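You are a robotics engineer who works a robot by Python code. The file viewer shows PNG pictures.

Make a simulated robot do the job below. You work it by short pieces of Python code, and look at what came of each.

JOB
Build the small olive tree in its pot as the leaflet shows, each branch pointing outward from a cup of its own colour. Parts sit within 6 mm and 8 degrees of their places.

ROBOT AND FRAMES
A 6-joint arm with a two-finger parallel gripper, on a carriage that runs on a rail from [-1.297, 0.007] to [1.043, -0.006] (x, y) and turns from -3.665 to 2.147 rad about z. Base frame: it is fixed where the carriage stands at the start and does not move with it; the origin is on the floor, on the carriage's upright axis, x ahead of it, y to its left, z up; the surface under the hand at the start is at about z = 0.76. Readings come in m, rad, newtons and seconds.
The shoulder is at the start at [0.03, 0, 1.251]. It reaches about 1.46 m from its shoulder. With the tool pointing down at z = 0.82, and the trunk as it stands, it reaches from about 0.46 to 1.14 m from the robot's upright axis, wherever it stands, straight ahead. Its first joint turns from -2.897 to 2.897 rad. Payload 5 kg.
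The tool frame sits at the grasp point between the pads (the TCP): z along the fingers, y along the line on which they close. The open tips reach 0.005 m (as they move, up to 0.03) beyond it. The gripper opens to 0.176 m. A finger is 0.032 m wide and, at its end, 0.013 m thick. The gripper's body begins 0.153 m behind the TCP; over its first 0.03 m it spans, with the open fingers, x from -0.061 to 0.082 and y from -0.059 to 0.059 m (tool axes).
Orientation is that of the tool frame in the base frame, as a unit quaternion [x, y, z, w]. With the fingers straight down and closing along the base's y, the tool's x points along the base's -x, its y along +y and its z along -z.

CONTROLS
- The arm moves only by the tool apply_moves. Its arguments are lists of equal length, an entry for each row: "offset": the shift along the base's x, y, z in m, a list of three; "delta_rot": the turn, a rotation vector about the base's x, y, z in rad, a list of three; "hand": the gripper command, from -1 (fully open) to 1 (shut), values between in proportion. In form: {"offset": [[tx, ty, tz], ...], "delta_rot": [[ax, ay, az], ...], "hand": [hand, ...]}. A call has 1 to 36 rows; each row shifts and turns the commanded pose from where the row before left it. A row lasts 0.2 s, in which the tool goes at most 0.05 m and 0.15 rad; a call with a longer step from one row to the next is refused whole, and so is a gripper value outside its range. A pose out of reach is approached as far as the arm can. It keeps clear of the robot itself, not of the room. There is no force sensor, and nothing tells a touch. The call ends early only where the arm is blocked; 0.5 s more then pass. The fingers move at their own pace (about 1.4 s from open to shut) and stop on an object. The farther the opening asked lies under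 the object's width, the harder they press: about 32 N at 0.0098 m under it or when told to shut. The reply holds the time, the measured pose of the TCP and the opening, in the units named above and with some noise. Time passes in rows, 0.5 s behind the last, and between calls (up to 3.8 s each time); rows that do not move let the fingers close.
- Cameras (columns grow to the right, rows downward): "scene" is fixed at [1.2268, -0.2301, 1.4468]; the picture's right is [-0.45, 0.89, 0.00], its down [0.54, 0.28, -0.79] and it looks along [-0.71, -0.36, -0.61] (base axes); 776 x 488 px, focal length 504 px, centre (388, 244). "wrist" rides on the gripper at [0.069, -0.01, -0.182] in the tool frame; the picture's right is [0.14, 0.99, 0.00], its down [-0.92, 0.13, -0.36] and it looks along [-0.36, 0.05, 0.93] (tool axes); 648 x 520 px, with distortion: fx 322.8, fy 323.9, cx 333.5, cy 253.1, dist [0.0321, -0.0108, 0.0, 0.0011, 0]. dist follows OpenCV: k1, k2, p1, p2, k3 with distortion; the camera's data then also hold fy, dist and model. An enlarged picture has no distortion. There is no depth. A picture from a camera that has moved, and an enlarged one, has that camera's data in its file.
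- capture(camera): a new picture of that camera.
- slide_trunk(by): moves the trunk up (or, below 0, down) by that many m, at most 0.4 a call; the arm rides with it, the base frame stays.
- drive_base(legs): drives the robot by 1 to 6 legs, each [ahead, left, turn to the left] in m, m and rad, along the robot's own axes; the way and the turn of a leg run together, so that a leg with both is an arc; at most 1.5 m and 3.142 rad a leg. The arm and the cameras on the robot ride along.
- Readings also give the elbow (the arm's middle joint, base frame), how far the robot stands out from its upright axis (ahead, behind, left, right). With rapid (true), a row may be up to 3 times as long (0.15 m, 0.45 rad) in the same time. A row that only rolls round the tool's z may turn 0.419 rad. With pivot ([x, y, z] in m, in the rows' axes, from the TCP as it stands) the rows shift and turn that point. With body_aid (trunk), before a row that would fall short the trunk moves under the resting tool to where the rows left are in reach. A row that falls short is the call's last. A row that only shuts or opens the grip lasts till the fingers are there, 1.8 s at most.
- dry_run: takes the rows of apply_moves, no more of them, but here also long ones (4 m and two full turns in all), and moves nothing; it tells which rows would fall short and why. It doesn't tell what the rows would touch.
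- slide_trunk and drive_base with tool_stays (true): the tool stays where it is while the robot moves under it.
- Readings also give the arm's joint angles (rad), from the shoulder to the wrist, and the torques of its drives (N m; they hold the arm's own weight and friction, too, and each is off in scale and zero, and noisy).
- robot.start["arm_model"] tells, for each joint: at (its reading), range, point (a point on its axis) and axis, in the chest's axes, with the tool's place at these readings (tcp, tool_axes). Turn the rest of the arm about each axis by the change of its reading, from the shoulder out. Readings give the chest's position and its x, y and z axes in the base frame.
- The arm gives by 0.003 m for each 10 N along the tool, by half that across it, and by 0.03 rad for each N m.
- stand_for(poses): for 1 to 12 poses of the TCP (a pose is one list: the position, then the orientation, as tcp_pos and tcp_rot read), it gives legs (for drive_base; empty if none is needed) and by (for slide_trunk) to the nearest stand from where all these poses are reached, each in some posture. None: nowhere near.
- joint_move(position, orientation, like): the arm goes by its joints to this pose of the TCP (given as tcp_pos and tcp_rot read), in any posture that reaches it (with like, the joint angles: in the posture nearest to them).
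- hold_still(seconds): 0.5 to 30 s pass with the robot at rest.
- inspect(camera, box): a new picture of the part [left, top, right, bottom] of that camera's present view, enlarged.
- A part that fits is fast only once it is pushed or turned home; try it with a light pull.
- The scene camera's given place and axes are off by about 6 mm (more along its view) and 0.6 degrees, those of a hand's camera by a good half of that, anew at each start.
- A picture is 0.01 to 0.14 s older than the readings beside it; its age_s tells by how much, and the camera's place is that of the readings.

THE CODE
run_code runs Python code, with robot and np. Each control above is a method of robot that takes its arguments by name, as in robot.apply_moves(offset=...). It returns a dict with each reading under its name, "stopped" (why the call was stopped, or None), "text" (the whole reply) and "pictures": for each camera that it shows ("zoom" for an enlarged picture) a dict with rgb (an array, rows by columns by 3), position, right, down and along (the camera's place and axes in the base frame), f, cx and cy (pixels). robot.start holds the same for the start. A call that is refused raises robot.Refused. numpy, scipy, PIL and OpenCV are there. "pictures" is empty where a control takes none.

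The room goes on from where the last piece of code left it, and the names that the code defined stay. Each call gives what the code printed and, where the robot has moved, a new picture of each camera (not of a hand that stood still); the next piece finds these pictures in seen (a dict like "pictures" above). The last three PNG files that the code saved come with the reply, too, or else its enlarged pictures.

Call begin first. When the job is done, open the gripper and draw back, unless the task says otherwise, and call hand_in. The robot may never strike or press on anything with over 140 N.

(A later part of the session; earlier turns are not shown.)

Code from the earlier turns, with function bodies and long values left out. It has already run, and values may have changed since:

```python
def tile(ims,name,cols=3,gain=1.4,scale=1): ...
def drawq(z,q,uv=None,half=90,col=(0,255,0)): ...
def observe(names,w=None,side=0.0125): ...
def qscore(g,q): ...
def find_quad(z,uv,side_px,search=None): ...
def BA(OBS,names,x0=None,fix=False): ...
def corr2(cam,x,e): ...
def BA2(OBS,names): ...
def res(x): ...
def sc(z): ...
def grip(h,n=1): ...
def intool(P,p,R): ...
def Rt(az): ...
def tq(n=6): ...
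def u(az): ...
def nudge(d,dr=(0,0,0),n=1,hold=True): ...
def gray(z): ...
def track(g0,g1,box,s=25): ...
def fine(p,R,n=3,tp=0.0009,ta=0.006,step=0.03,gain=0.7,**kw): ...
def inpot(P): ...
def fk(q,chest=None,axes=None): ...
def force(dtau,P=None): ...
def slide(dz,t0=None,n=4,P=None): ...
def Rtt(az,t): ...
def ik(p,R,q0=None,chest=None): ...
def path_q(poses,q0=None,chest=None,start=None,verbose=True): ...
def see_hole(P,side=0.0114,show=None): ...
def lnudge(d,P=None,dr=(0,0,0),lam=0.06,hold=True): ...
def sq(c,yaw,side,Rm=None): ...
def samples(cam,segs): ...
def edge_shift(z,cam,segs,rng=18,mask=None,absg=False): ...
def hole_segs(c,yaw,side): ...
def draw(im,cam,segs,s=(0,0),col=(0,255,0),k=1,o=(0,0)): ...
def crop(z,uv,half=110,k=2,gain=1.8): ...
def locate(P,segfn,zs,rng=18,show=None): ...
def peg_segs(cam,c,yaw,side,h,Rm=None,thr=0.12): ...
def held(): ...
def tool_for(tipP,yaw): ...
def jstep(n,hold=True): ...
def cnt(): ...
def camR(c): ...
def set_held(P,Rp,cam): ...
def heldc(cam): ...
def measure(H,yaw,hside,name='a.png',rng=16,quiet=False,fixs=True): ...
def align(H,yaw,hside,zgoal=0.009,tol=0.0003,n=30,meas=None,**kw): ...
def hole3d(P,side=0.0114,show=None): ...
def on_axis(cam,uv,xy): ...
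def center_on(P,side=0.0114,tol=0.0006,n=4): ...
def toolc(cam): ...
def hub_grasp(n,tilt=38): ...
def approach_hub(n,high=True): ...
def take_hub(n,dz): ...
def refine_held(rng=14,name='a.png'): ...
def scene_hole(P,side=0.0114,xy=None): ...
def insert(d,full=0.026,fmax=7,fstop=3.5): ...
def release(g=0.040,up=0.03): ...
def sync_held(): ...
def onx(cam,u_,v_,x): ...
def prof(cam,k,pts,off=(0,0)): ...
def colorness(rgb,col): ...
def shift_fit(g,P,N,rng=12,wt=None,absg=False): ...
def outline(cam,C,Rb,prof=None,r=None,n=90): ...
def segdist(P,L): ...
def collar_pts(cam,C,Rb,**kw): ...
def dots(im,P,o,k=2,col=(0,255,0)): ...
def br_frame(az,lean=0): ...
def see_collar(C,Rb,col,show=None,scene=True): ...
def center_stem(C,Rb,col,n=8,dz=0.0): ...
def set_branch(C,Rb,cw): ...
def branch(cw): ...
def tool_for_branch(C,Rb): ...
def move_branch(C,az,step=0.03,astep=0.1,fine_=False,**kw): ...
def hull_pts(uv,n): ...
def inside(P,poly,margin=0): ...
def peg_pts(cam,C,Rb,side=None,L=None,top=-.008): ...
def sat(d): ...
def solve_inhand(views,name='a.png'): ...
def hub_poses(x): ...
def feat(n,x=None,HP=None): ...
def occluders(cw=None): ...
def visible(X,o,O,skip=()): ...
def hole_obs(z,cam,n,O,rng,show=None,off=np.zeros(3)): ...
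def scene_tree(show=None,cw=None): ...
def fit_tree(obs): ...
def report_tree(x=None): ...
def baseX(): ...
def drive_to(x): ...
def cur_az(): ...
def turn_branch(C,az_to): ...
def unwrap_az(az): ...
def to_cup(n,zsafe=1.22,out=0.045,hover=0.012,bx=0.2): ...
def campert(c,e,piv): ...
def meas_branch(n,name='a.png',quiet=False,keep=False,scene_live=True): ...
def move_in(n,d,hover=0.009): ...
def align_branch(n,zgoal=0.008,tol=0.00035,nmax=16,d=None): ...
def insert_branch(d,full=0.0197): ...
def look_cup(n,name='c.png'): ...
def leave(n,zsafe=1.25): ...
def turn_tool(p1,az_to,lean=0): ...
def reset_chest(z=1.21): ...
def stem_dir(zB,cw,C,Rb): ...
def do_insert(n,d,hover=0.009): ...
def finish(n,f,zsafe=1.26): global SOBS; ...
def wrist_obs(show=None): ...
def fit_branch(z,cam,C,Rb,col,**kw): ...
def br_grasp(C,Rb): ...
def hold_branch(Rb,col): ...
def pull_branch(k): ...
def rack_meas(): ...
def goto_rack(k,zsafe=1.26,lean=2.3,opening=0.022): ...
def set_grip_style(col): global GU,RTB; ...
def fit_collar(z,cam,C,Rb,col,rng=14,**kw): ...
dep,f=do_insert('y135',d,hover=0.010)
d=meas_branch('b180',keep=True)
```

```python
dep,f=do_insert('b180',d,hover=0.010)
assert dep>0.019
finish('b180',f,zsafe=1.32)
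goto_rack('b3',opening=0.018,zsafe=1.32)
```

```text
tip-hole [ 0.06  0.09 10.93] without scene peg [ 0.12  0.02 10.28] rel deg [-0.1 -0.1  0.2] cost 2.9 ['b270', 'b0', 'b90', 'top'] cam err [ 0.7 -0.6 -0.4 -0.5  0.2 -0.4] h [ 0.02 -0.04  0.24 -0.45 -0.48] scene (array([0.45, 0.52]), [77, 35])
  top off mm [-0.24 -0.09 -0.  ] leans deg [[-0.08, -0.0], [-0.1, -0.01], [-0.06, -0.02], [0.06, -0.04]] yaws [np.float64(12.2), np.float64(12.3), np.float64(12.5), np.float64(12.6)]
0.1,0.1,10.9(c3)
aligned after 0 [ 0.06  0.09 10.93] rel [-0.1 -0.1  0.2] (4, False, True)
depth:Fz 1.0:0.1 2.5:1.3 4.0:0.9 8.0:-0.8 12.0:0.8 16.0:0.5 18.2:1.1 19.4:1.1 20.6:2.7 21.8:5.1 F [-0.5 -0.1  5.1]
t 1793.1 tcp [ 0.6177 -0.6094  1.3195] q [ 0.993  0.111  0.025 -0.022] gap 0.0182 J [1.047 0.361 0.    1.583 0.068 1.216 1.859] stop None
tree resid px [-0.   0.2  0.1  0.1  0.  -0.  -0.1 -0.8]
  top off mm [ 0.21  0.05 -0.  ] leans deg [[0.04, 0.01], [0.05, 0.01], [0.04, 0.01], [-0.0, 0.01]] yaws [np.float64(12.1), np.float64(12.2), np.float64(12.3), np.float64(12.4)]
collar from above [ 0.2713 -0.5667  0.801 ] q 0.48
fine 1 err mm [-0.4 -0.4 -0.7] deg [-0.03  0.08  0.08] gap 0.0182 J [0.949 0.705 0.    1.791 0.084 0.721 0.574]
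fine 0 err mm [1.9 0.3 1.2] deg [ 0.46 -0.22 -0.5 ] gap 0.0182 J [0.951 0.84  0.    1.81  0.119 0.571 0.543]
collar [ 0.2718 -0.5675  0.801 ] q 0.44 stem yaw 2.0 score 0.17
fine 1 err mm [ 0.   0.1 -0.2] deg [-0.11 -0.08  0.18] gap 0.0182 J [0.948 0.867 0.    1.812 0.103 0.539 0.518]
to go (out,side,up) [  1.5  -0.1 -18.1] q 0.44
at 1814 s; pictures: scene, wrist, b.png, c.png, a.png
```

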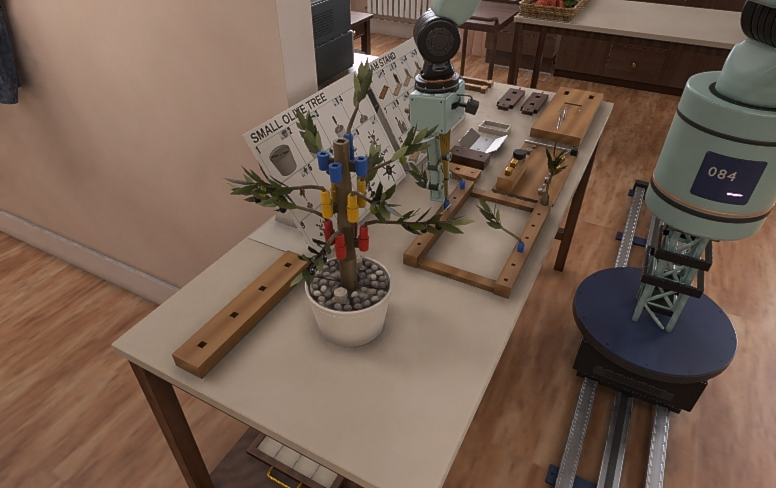

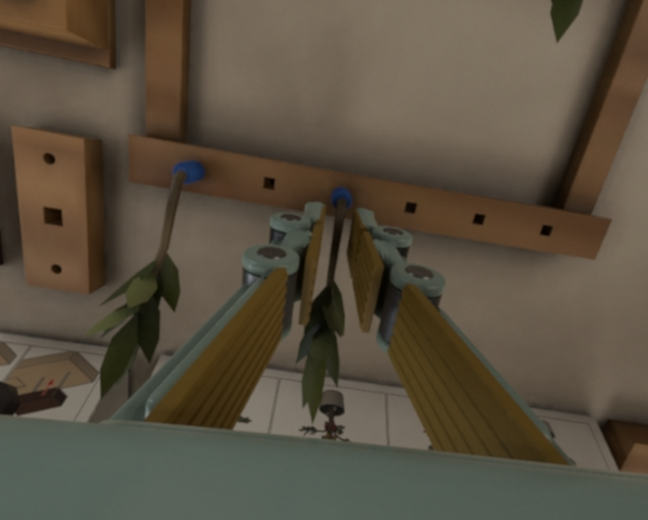

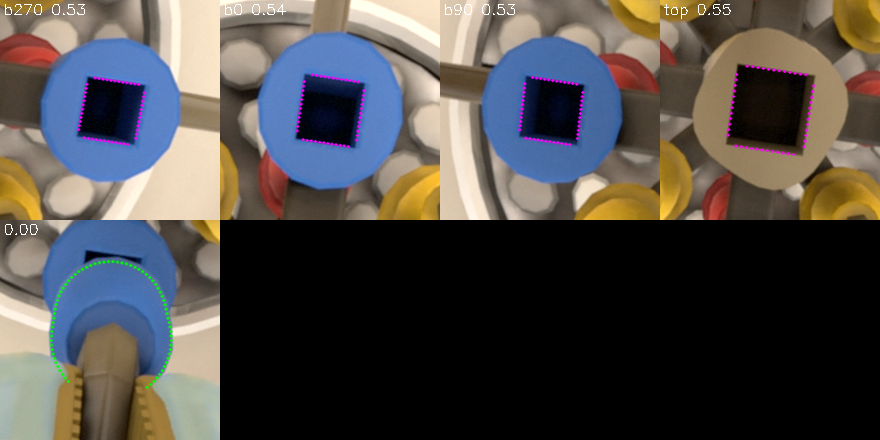

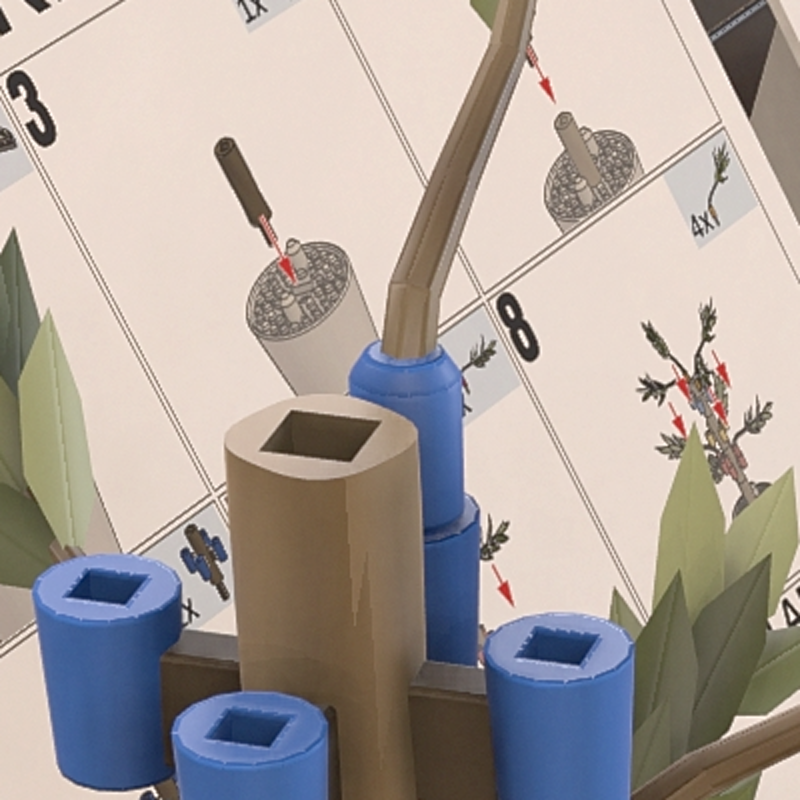

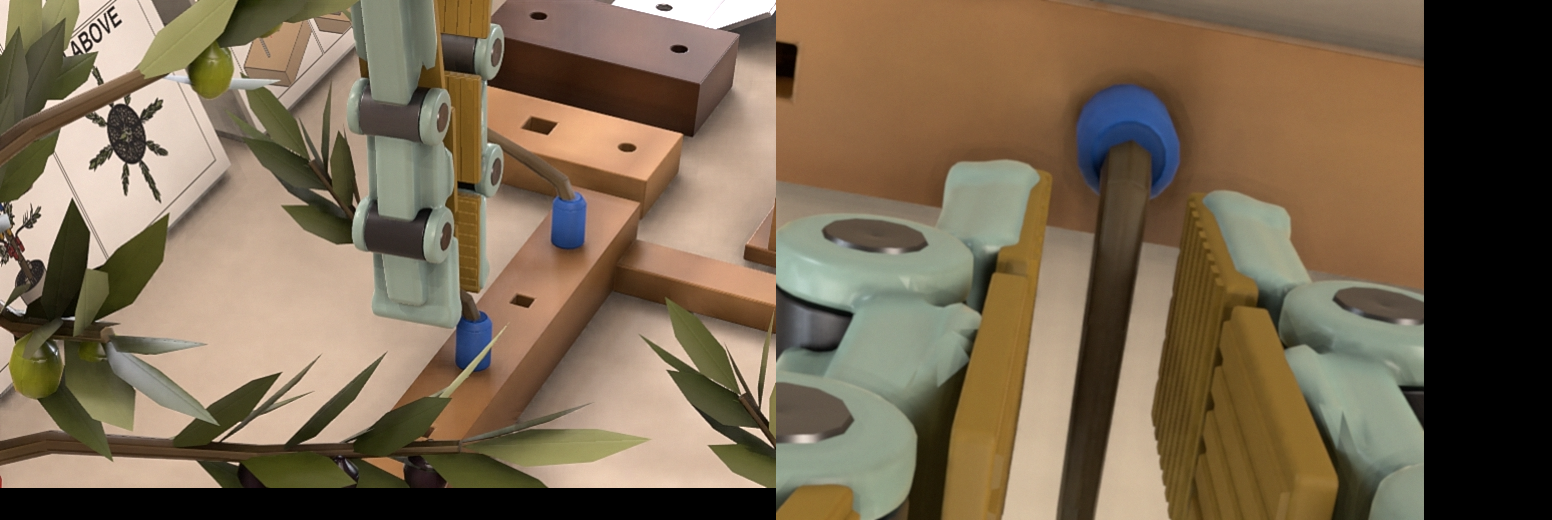

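```python
pull_branch('b3'); az=to_cup('b0',zsafe=1.30,out=0.035); d=meas_branch('b0',keep=True)
print(d)
```

```text
gap 0.007
pull [ 0.2 -0.9  0.5] pull [-0.3 -0.6  0.1] pull [ 0.  -0.1  0. ] pull [0.3 0.3 0.3] collar vs nominal [ 0.54 -0.09  0.08] q 0.44
 view q [0.56 0.47] th 0.93
 view q [0.56 0.47] th 1.57
in-hand shift mm [ 0.18 -0.04 -0.62] roll,pitch deg [ 1.29 -0.66] hand errs [-0.2  1.9 -0.2 -0.   0.8 -0.2] cost 3.0 wq 0.41
t 1855.4 tcp [ 0.7551 -0.5713  1.1887] q [-0.109  0.993 -0.016 -0.031] gap 0.007 J [ 0.82   0.534  0.     1.641 -0.08   0.983 -0.97 ] stop None
tip-hole [34.44  7.83 11.86] without scene peg [34.44  7.83 11.86] rel deg [-0.   0.   0.1] cost 1.2 ['b90', 'b270', 'b0', 'top'] cam err [ 0.8  0.  -0.3  0.1 -0.  -0.1] h [-0.03 -0.   -0.07  0.    0.  ] scene None
  top off mm [ 0.2   0.04 -0.  ] leans deg [[0.05, 0.0], [0.06, 0.01], [0.05, 0.01], [0.0, 0.01]] yaws [np.float64(12.1), np.float64(12.2), np.float64(12.3), np.float64(12.4)]
[0.0344 0.0078 0.0119]
at 1856 s; pictures: scene, wrist, d.png, b.png, a.png
```

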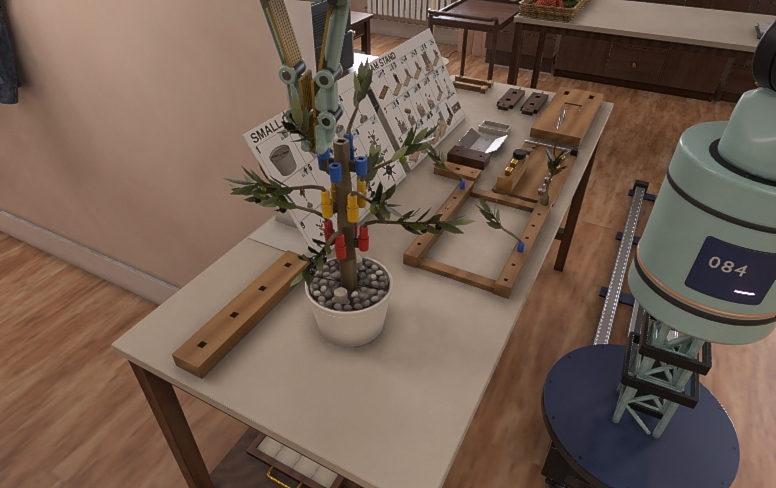

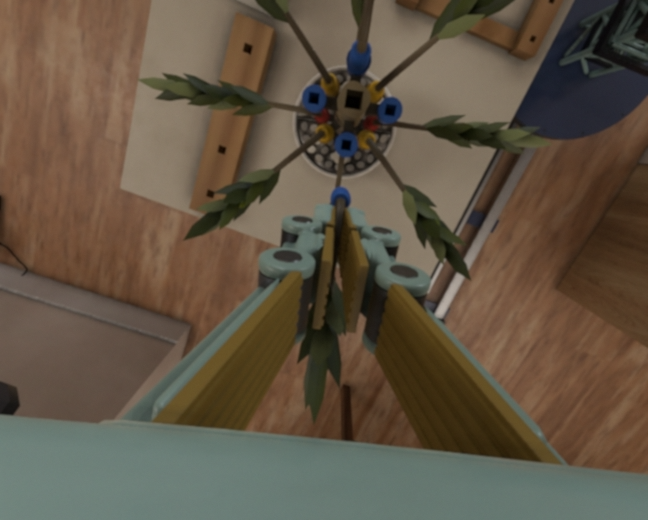

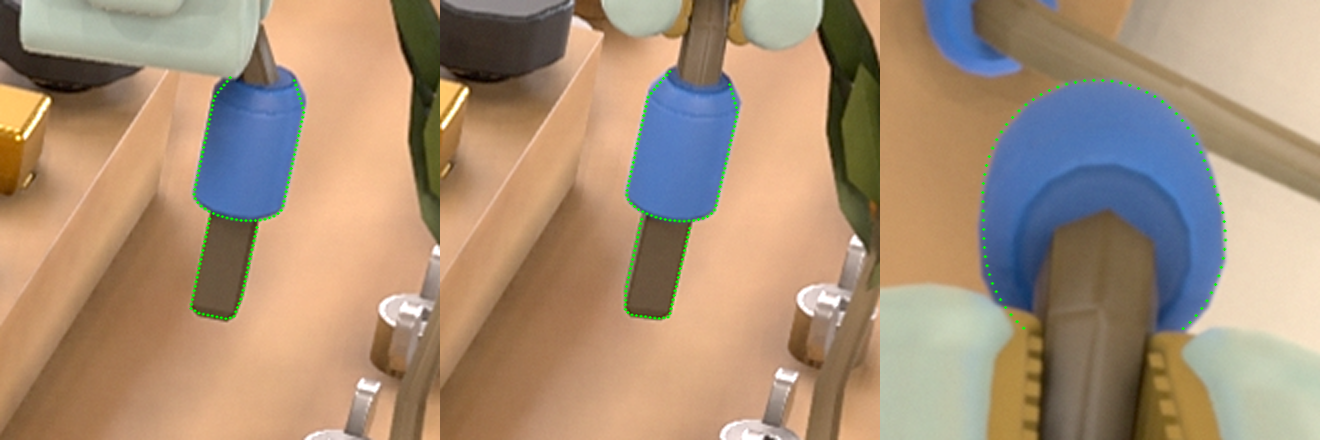

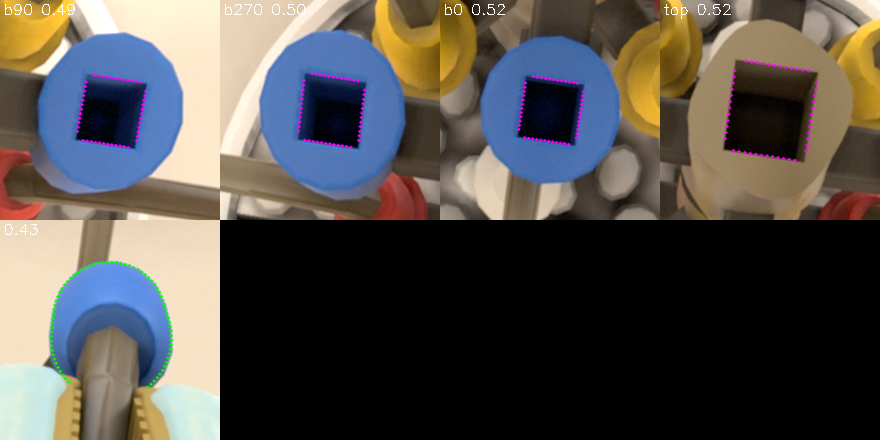

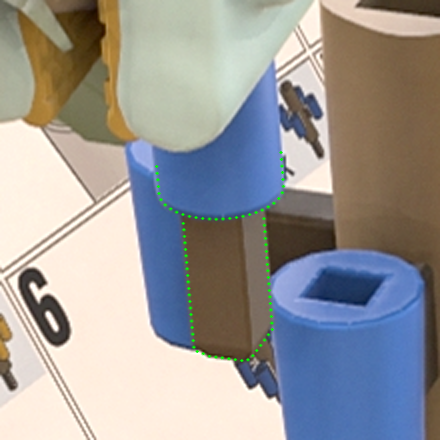

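```python
dep,f=do_insert('b0',d,hover=0.010); print(dep,f); assert dep>0.019
finish('b0',f,zsafe=1.32); goto_rack('b4',opening=0.018,zsafe=1.32)
```

```text
tip-hole [ 0.91  0.57 11.55] without scene peg [ 0.91  0.57 11.55] rel deg [-0.1  0.2  0.1] cost 2.7 ['b90', 'b270', 'top', 'b0'] cam err [-1.2 -1.8 -0.8  0.3  0.3  0.2] h [-0. -0. -0.  0. -0.] scene None
  top off mm [ 0.22  0.07 -0.  ] leans deg [[0.07, 0.02], [0.09, 0.02], [0.05, 0.02], [-0.05, -0.01]] yaws [np.float64(12.1), np.float64(12.2), np.float64(12.3), np.float64(12.4)]
0.9,0.6,11.5(c3) | -0.0,0.2,10.2(c3)
aligned after 1 [-0.01  0.21 10.2 ] rel [-0.1  0.1  0.2] (4, False, False)
depth:Fz 1.0:1.2 2.5:0.3 4.0:0.6 8.0:1.5 12.0:0.3 16.0:0.6 18.2:-0.1 19.4:1.8 20.6:5.2 F [0.3 0.4 5.2]
0.020599999999999997 [0.2664 0.426  5.2063]
t 1904.4 tcp [ 0.7318 -0.5746  1.3208] q [-0.109  0.993 -0.013 -0.032] gap 0.018 J [ 0.846  0.424  0.     1.468 -0.07   1.267 -1.019] stop None
tree resid px [ 0.3  0.3 -0.3 -0.3]
  top off mm [ 0.36  0.19 -0.  ] leans deg [[0.03, 0.02], [0.06, 0.03], [0.09, 0.05], [0.12, 0.06]] yaws [np.float64(12.3), np.float64(12.7), np.float64(13.0), np.float64(13.4)]
collar from above [ 0.1688 -0.5675  0.801 ] q 0.47
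fine 0 err mm [ 0.6 -0.3  0.2] deg [0.13 0.08 0.  ] gap 0.018 J [0.941 0.728 0.    1.754 0.086 0.738 0.595]
fine 0 err mm [-1.1  0.1 -0.7] deg [-0.27 -0.32 -0.01] gap 0.018 J [0.939 0.855 0.    1.782 0.103 0.572 0.572]
collar [ 0.1682 -0.5679  0.801 ] q 0.43 stem yaw 2.25 score 0.19
fine 1 err mm [ 1.1 -1.1 -0.7] deg [ 0.13 -0.    0.06] gap 0.018 J [0.939 0.887 0.    1.768 0.103 0.567 0.541]
to go (out,side,up) [  0.4  -1.2 -19.6] q 0.41
to go (out,side,up) [ -0.2  -0.4 -19.1] q 0.41
to go (out,side,up) [  0.9  -0.  -20.1] q 0.41
at 1928 s; pictures: scene, wrist, b.png, c.png, a.png
```

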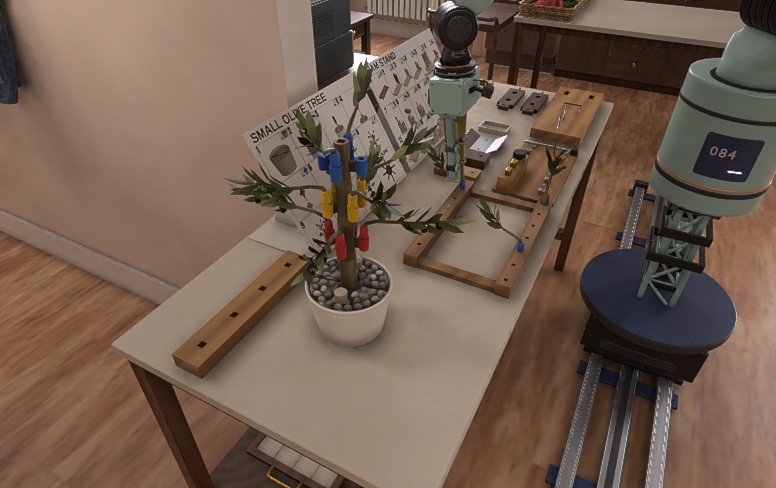

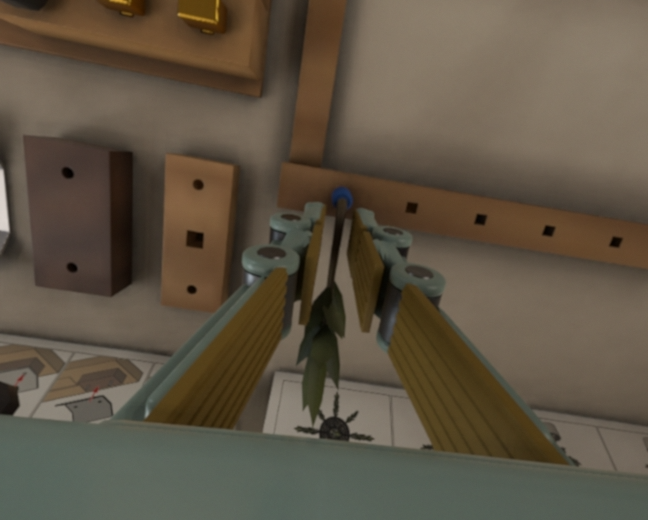

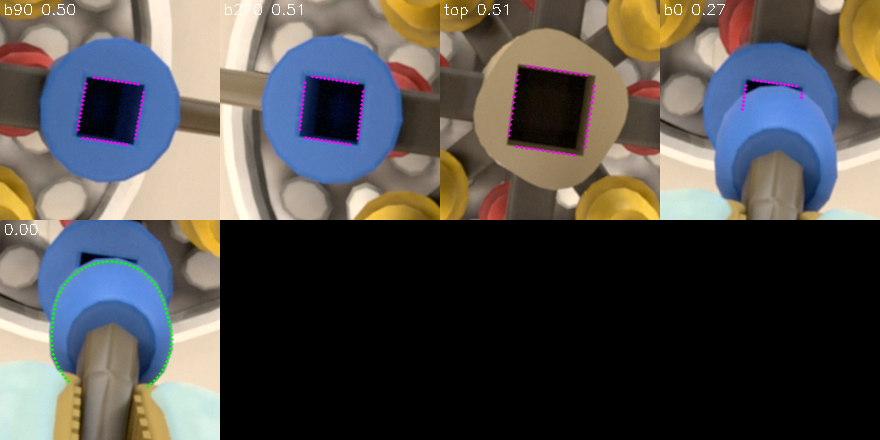

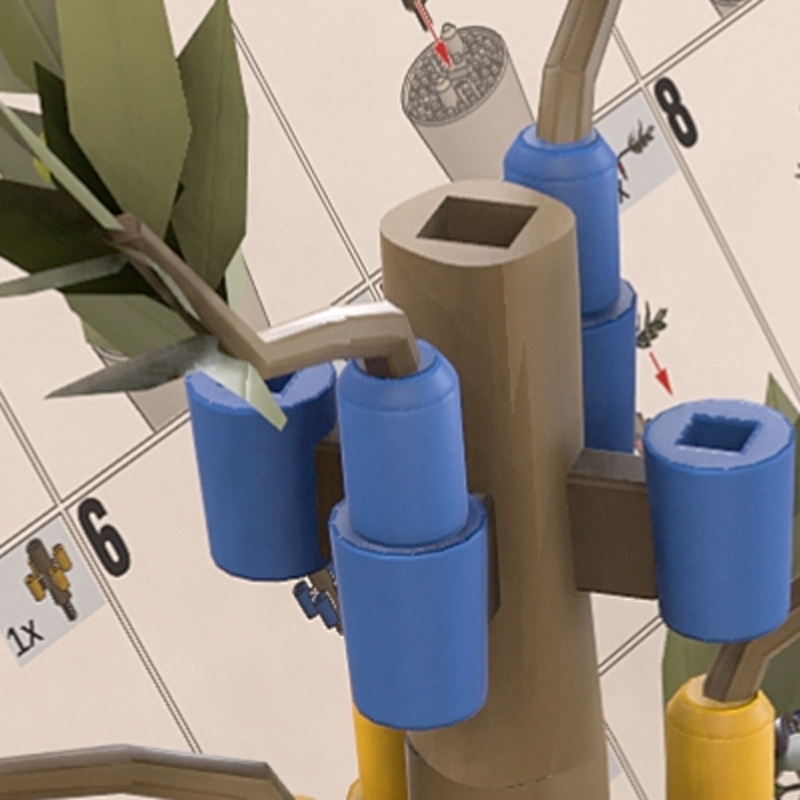

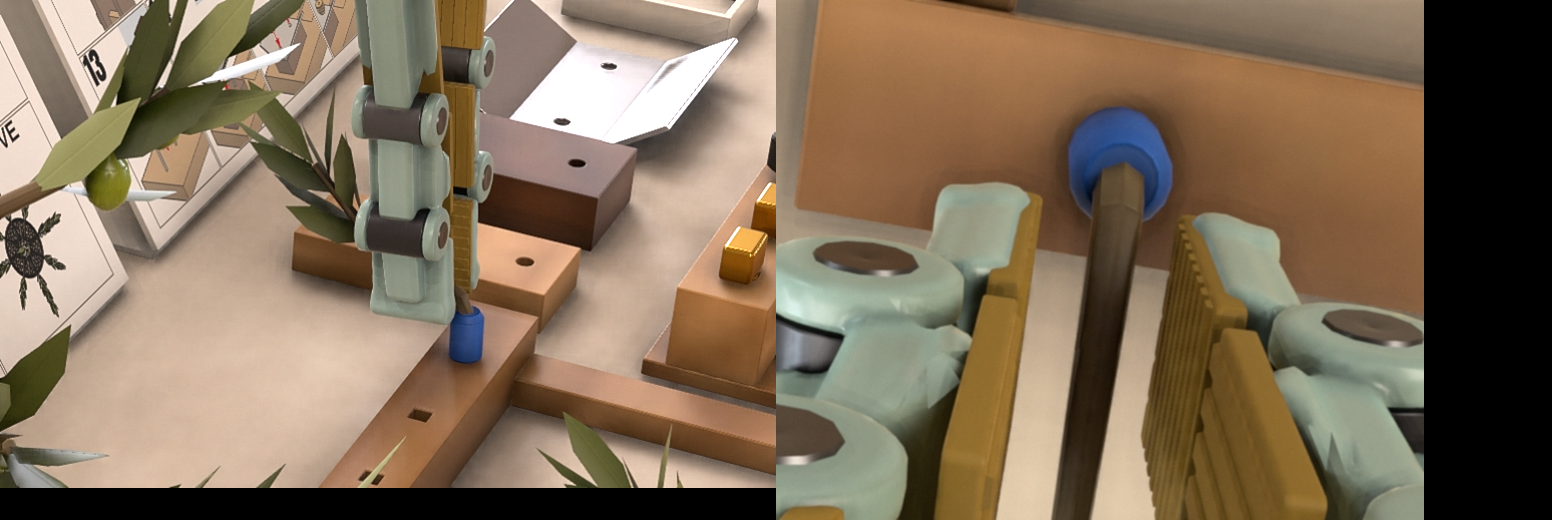

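```python
pull_branch('b4'); az=to_cup('b270',zsafe=1.30,out=0.035); d=meas_branch('b270',keep=True)
print(d)
```

```text
gap 0.0065
pull [-0.2 -0.2  1.3] pull [-1.   0.6  0.1] pull [-0.3  0.3  0.3] pull [-0.3  0.3  0.9] collar vs nominal [0.35 0.07 0.06] q 0.43
 view q [0.53 0.48] th 1.08
 view q [0.56 0.46] th 1.56
in-hand shift mm [ 0.02 -0.13  0.48] roll,pitch deg [ 1.24 -0.86] hand errs [-0.2  0.3  0.2 -0.   1.1 -0.3] cost 1.1 wq 0.42
t 1967.4 tcp [ 0.6898 -0.6756  1.1878] q [ 0.619  0.785  0.011 -0.035] gap 0.0065 J [ 0.993  0.616  0.     1.492 -0.002  1.108  0.361] stop None
tip-hole [  5.68 -35.16  12.83] without scene peg [  5.68 -35.16  12.83] rel deg [-0.3  0.1  0.5] cost 1.1 ['b90', 'b270', 'top'] cam err [ 0.7 -0.4  0.8  0.   0.  -0.1] h [ 0.01 -0.04 -0.01  0.    0.  ] scene None
  top off mm [ 0.31  0.16 -0.  ] leans deg [[-0.0, 0.07], [0.02, 0.08], [0.08, 0.04], [0.16, -0.07]] yaws [np.float64(12.2), np.float64(12.5), np.float64(12.7), np.float64(13.0)]
[ 0.0057 -0.0352  0.0128]
at 1968 s; pictures: scene, wrist, d.png, b.png
```

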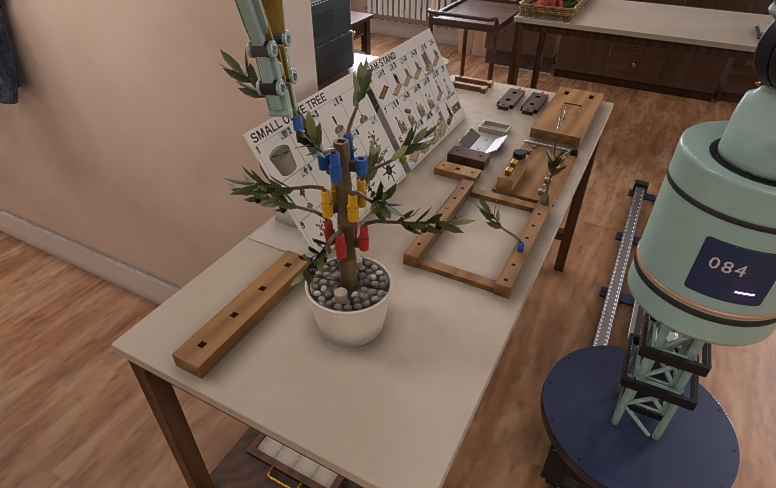

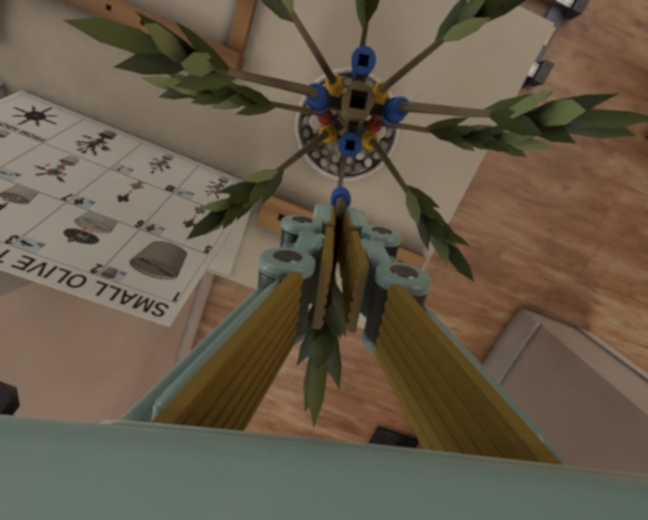

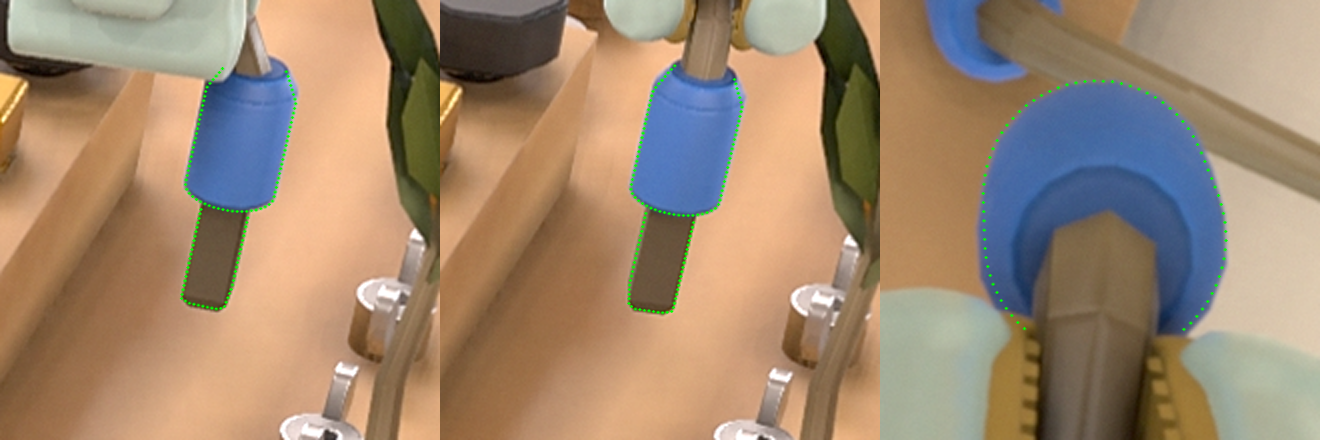

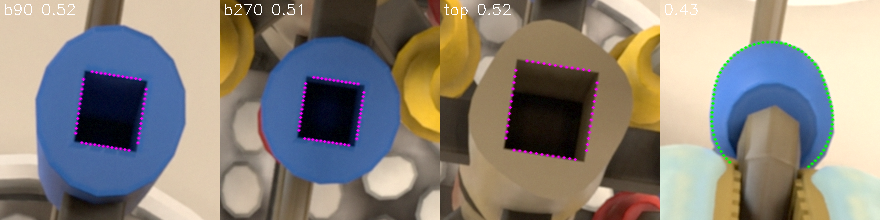

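```python
dep,f=do_insert('b270',d,hover=0.010); print(dep,f); assert dep>0.019
finish('b270',f,zsafe=1.32); goto_rack('b1',opening=0.018,zsafe=1.32)
```

```text
tip-hole [ 0.77 -1.66  9.83] without scene peg [ 0.77 -1.66  9.83] rel deg [0.1 0.4 0. ] cost 1.5 ['b90', 'top'] cam err [-0.1 -0.8  0.3  0.1  0.1  0.1] h [ 0. -0.  0. -0. -0.] scene None
  top off mm [ 0.2   0.08 -0.  ] leans deg [[-0.02, 0.05], [-0.0, 0.05], [0.05, 0.02], [0.14, -0.06]] yaws [np.float64(12.2), np.float64(12.5), np.float64(12.7), np.float64(13.0)]
0.8,-1.7,9.8(c1) | 0.3,-0.9,10.9(c2) | -0.2,-0.0,11.3(c2)
aligned after 2 [-0.21 -0.03 11.34] rel [ 0.1  0.2 -0.1] (2, False, True)
depth:Fz 1.0:2.1 2.5:0.9 4.0:1.4 8.0:1.1 12.0:0.5 16.0:1.0 18.2:0.8 19.4:0.4 20.6:1.7 21.8:5.3 F [ 0.2 -1.   5.3]
0.021799999999999996 [ 0.2242 -0.9528  5.3135]
t 2019.3 tcp [ 0.69   -0.6517  1.3202] q [ 0.622  0.782  0.009 -0.036] gap 0.018 J [0.979 0.506 0.    1.328 0.    1.384 0.386] stop None
tree resid px [ 0.3  0.2 -0.3 -0.3]
  top off mm [ 0.28  0.07 -0.  ] leans deg [[0.02, 0.0], [0.05, 0.01], [0.07, 0.02], [0.09, 0.03]] yaws [np.float64(12.3), np.float64(12.6), np.float64(12.9), np.float64(13.3)]
collar from above [ 0.3495 -0.3679  0.801 ] q 0.48
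fine 0 err mm [-0.2 -0.4  0.7] deg [-0.28  0.   -0.08] gap 0.018 J [0.616 0.684 0.    1.855 0.12  0.654 0.876]
fine 0 err mm [-0.8  0.3 -1.2] deg [-0.11  0.16  0.09] gap 0.018 J [0.616 0.827 0.    1.873 0.154 0.499 0.836]
collar [ 0.3503 -0.368   0.801 ] q 0.45 stem yaw 2.0 score 0.17
fine 1 err mm [ 0.5 -0.5  0.9] deg [-0.03 -0.    0.19] gap 0.018 J [0.614 0.853 0.    1.868 0.162 0.48  0.794]
to go (out,side,up) [ -0.1  -1.4 -19.8] q 0.43
to go (out,side,up) [  0.8  -0.9 -19.3] q 0.44
to go (out,side,up) [  0.3  -0.1 -19.7] q 0.43
at 2041 s; pictures: scene, wrist, b.png, c.png, a.png
```

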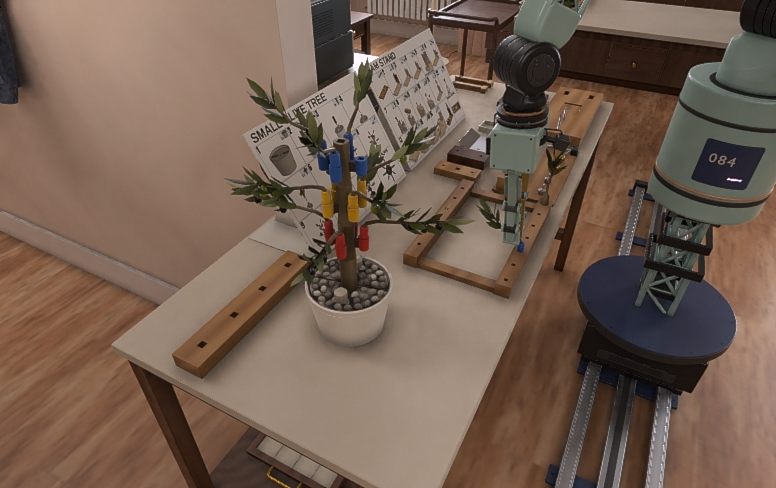

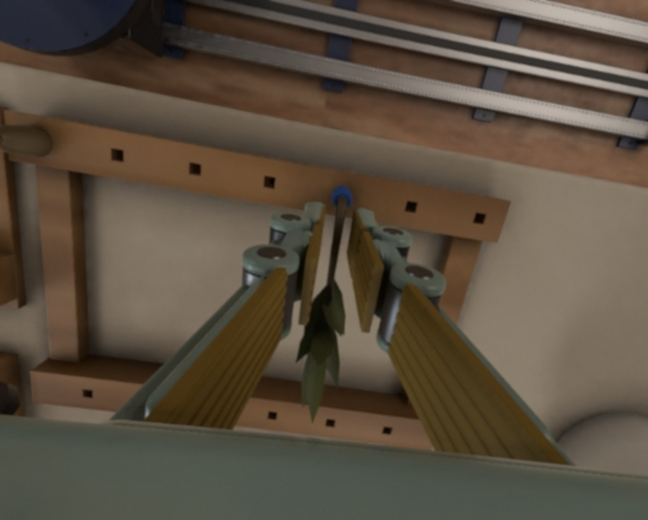

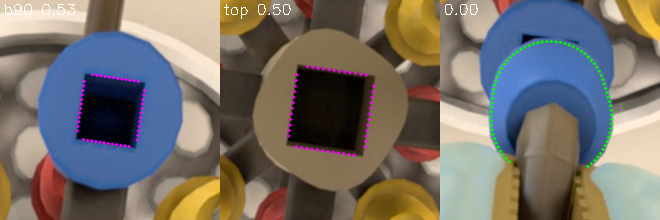

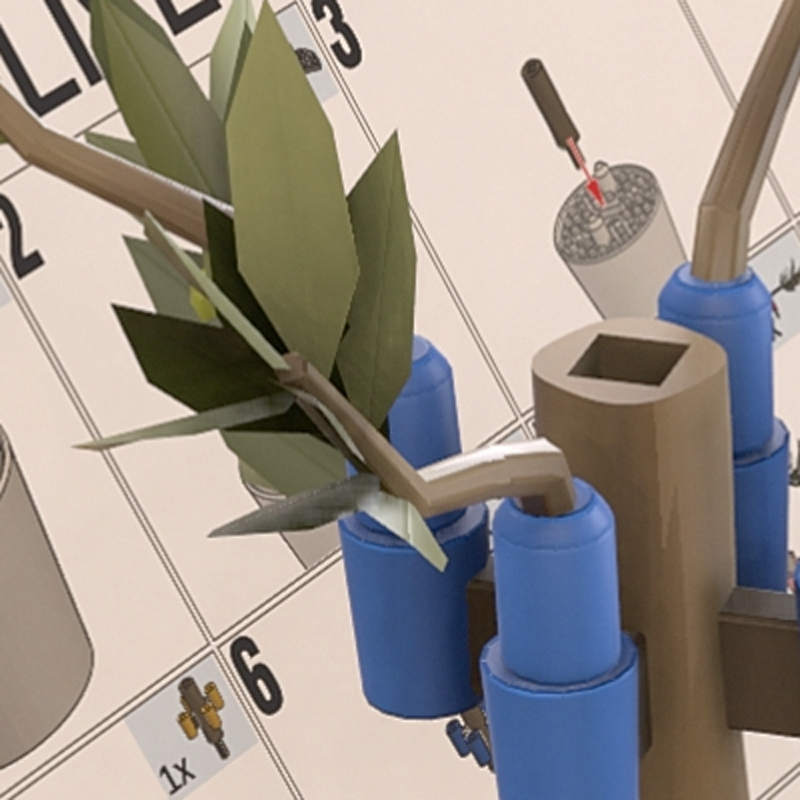

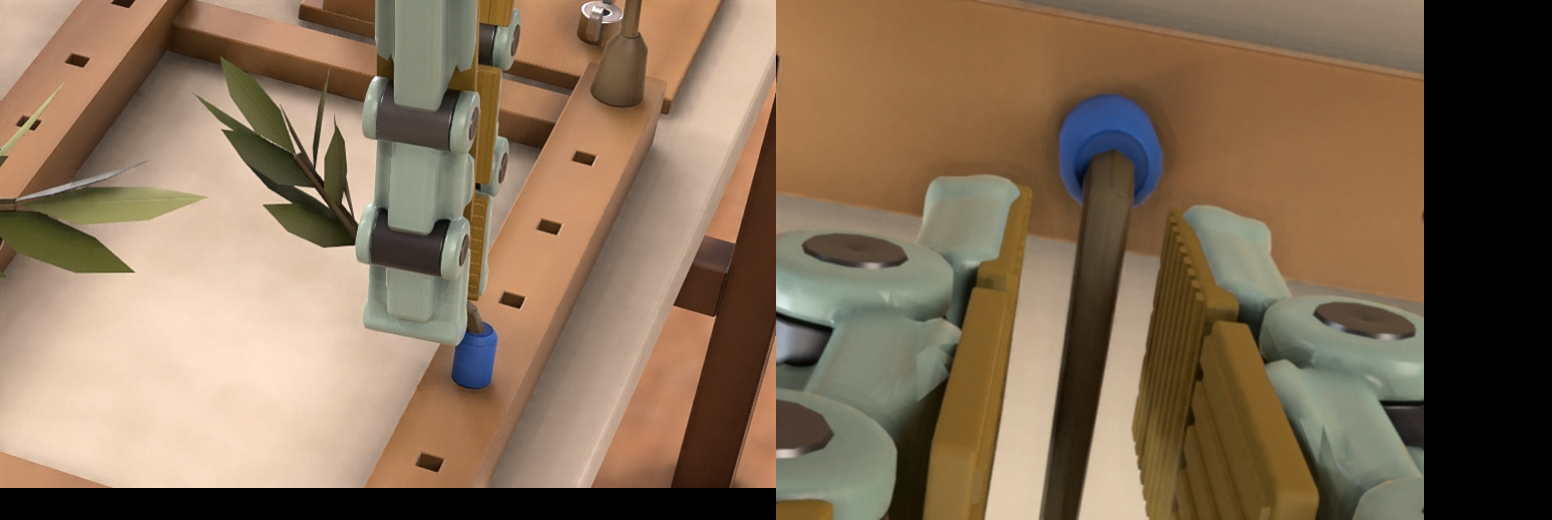

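```python
pull_branch('b1'); az=to_cup('b90',zsafe=1.30,out=0.035); d=meas_branch('b90',keep=True)
print(d)
```

```text
gap 0.0067
pull [-0.2 -0.9 -1.2] pull [ 0.  -0.8 -1.1] pull [ 0.2 -0.2 -1.9] pull [-0.5 -0.3 -0.2] collar vs nominal [-0.02 -0.08 -0.01] q 0.46
 view q [0.55 0.5 ] th 0.95
 view q [0.56 0.46] th 1.62
in-hand shift mm [ 0.28  0.06 -1.04] roll,pitch deg [ 1.36 -0.77] hand errs [ 0.3 -0.4 -0.5 -0.3 -0.3  0.6] cost 0.8 wq 0.44
t 2085.0 tcp [ 0.6513 -0.5071  1.1883] q [ 0.784 -0.619  0.032  0.01 ] gap 0.0067 J [ 0.904  0.34   0.     1.99  -0.009  0.744 -2.681] stop None
tip-hole [-8.16 35.63 12.92] without scene peg [-8.16 35.82 13.55] rel deg [-0.3  0.2  0.7] cost 2.7 ['b90', 'top'] cam err [-0.2 -1.9 -0.5  0.6  0.3 -0.2] h [-0.13 -0.01 -0.11 -0.5   1.  ] scene (array([0.47, 0.52]), [68, 52])
  top off mm [ 0.11 -0.08 -0.  ] leans deg [[-0.03, 0.02], [-0.02, 0.01], [0.03, -0.02], [0.12, -0.08]] yaws [np.float64(12.2), np.float64(12.4), np.float64(12.6), np.float64(12.8)]
[-0.0082  0.0356  0.0129]
at 2085 s; pictures: scene, wrist, d.png, b.png, a.png
```

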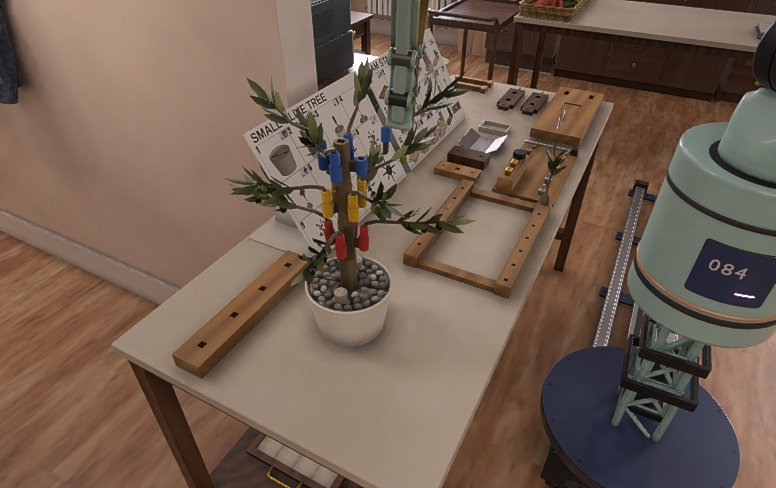

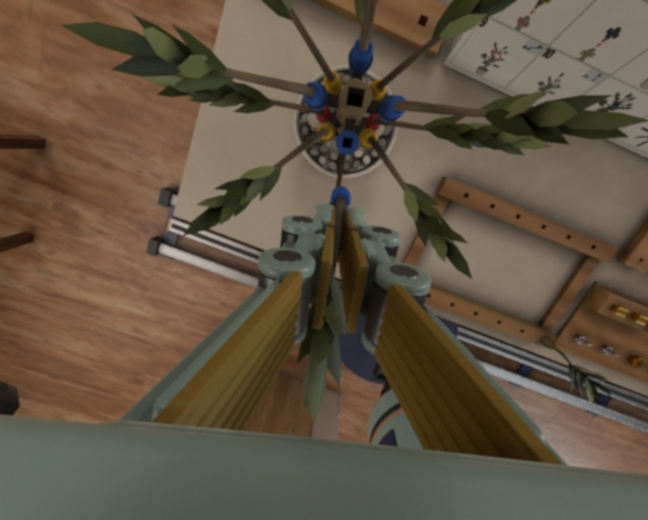

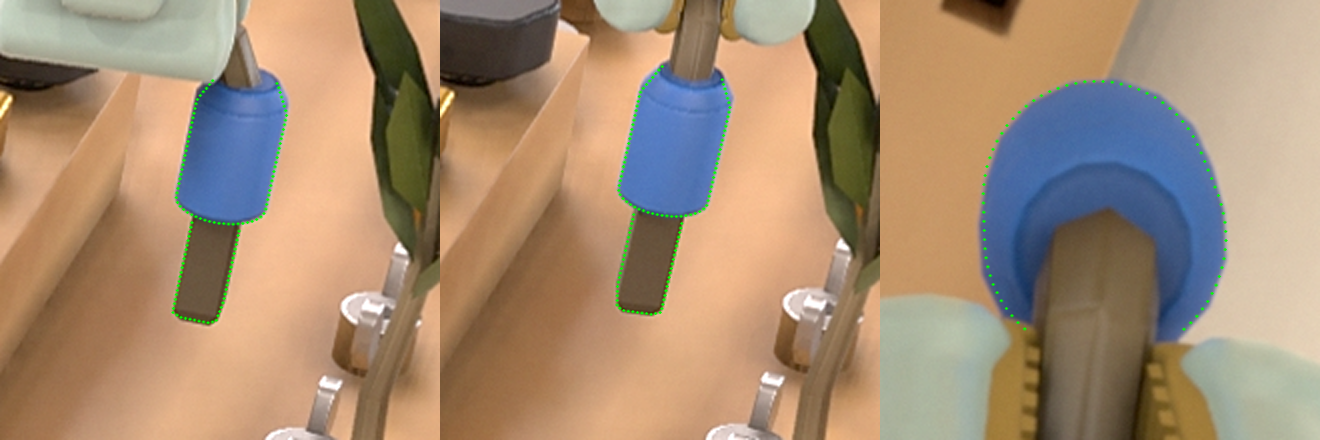

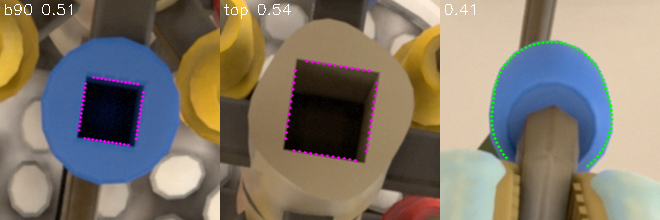

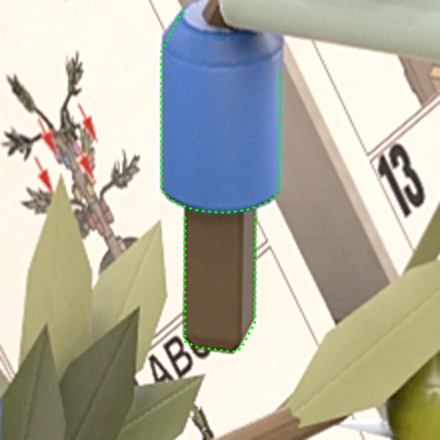

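```python
dep,f=do_insert('b90',d,hover=0.010); print(dep,f); assert dep>0.019
finish('b90',f,zsafe=1.32)
```

```text
tip-hole [-0.57 -2.32 10.08] without scene peg [-0.6  -2.2   9.64] rel deg [ 0.4  0.2 -0.3] cost 2.5 ['top'] cam err [ 1.1 -2.2  0.4 -0.   0.  -0. ] h [-0.02 -0.01  0.04  0.12  0.3 ] scene (array([0.48, 0.53]), [67, 52])
  top off mm [ 0.13 -0.05 -0.  ] leans deg [[-0.03, 0.05], [-0.02, 0.04], [0.03, -0.02], [0.13, -0.13]] yaws [np.float64(12.2), np.float64(12.4), np.float64(12.5), np.float64(12.7)]
-0.6,-2.3,10.1(c3) | -0.0,-1.0,9.1(c2) | -0.1,-0.9,9.1(c2) | 0.8,-0.5,9.0(c2) | 0.3,-0.4,8.8(c2)
aligned after 4 [ 0.26 -0.37  8.85] rel [ 0.3  0.2 -0.2] (1, False, True)
depth:Fz 1.0:-0.3 2.5:-0.5 4.0:0.5 8.0:1.4 12.0:0.5 16.0:0.3 18.2:1.1 19.4:0.0 20.6:2.2 21.8:4.9 F [-0.1  0.5  4.9]
0.021799999999999996 [-0.1086  0.5343  4.8546]
t 2139.1 tcp [ 0.6573 -0.5341  1.3218] q [ 0.779 -0.626  0.026  0.013] gap 0.0181 J [ 0.92   0.262  0.     1.724 -0.014  1.101 -2.679] stop None
tree resid px [ 0. -0.]
  top off mm [ 0.3  -0.09 -0.  ] leans deg [[0.03, -0.01], [0.05, -0.02], [0.07, -0.02], [0.08, -0.02]] yaws [np.float64(12.0), np.float64(12.0), np.float64(12.0), np.float64(12.0)]
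at 2139 s; pictures: scene, wrist, b.png, a.png, c.png
```

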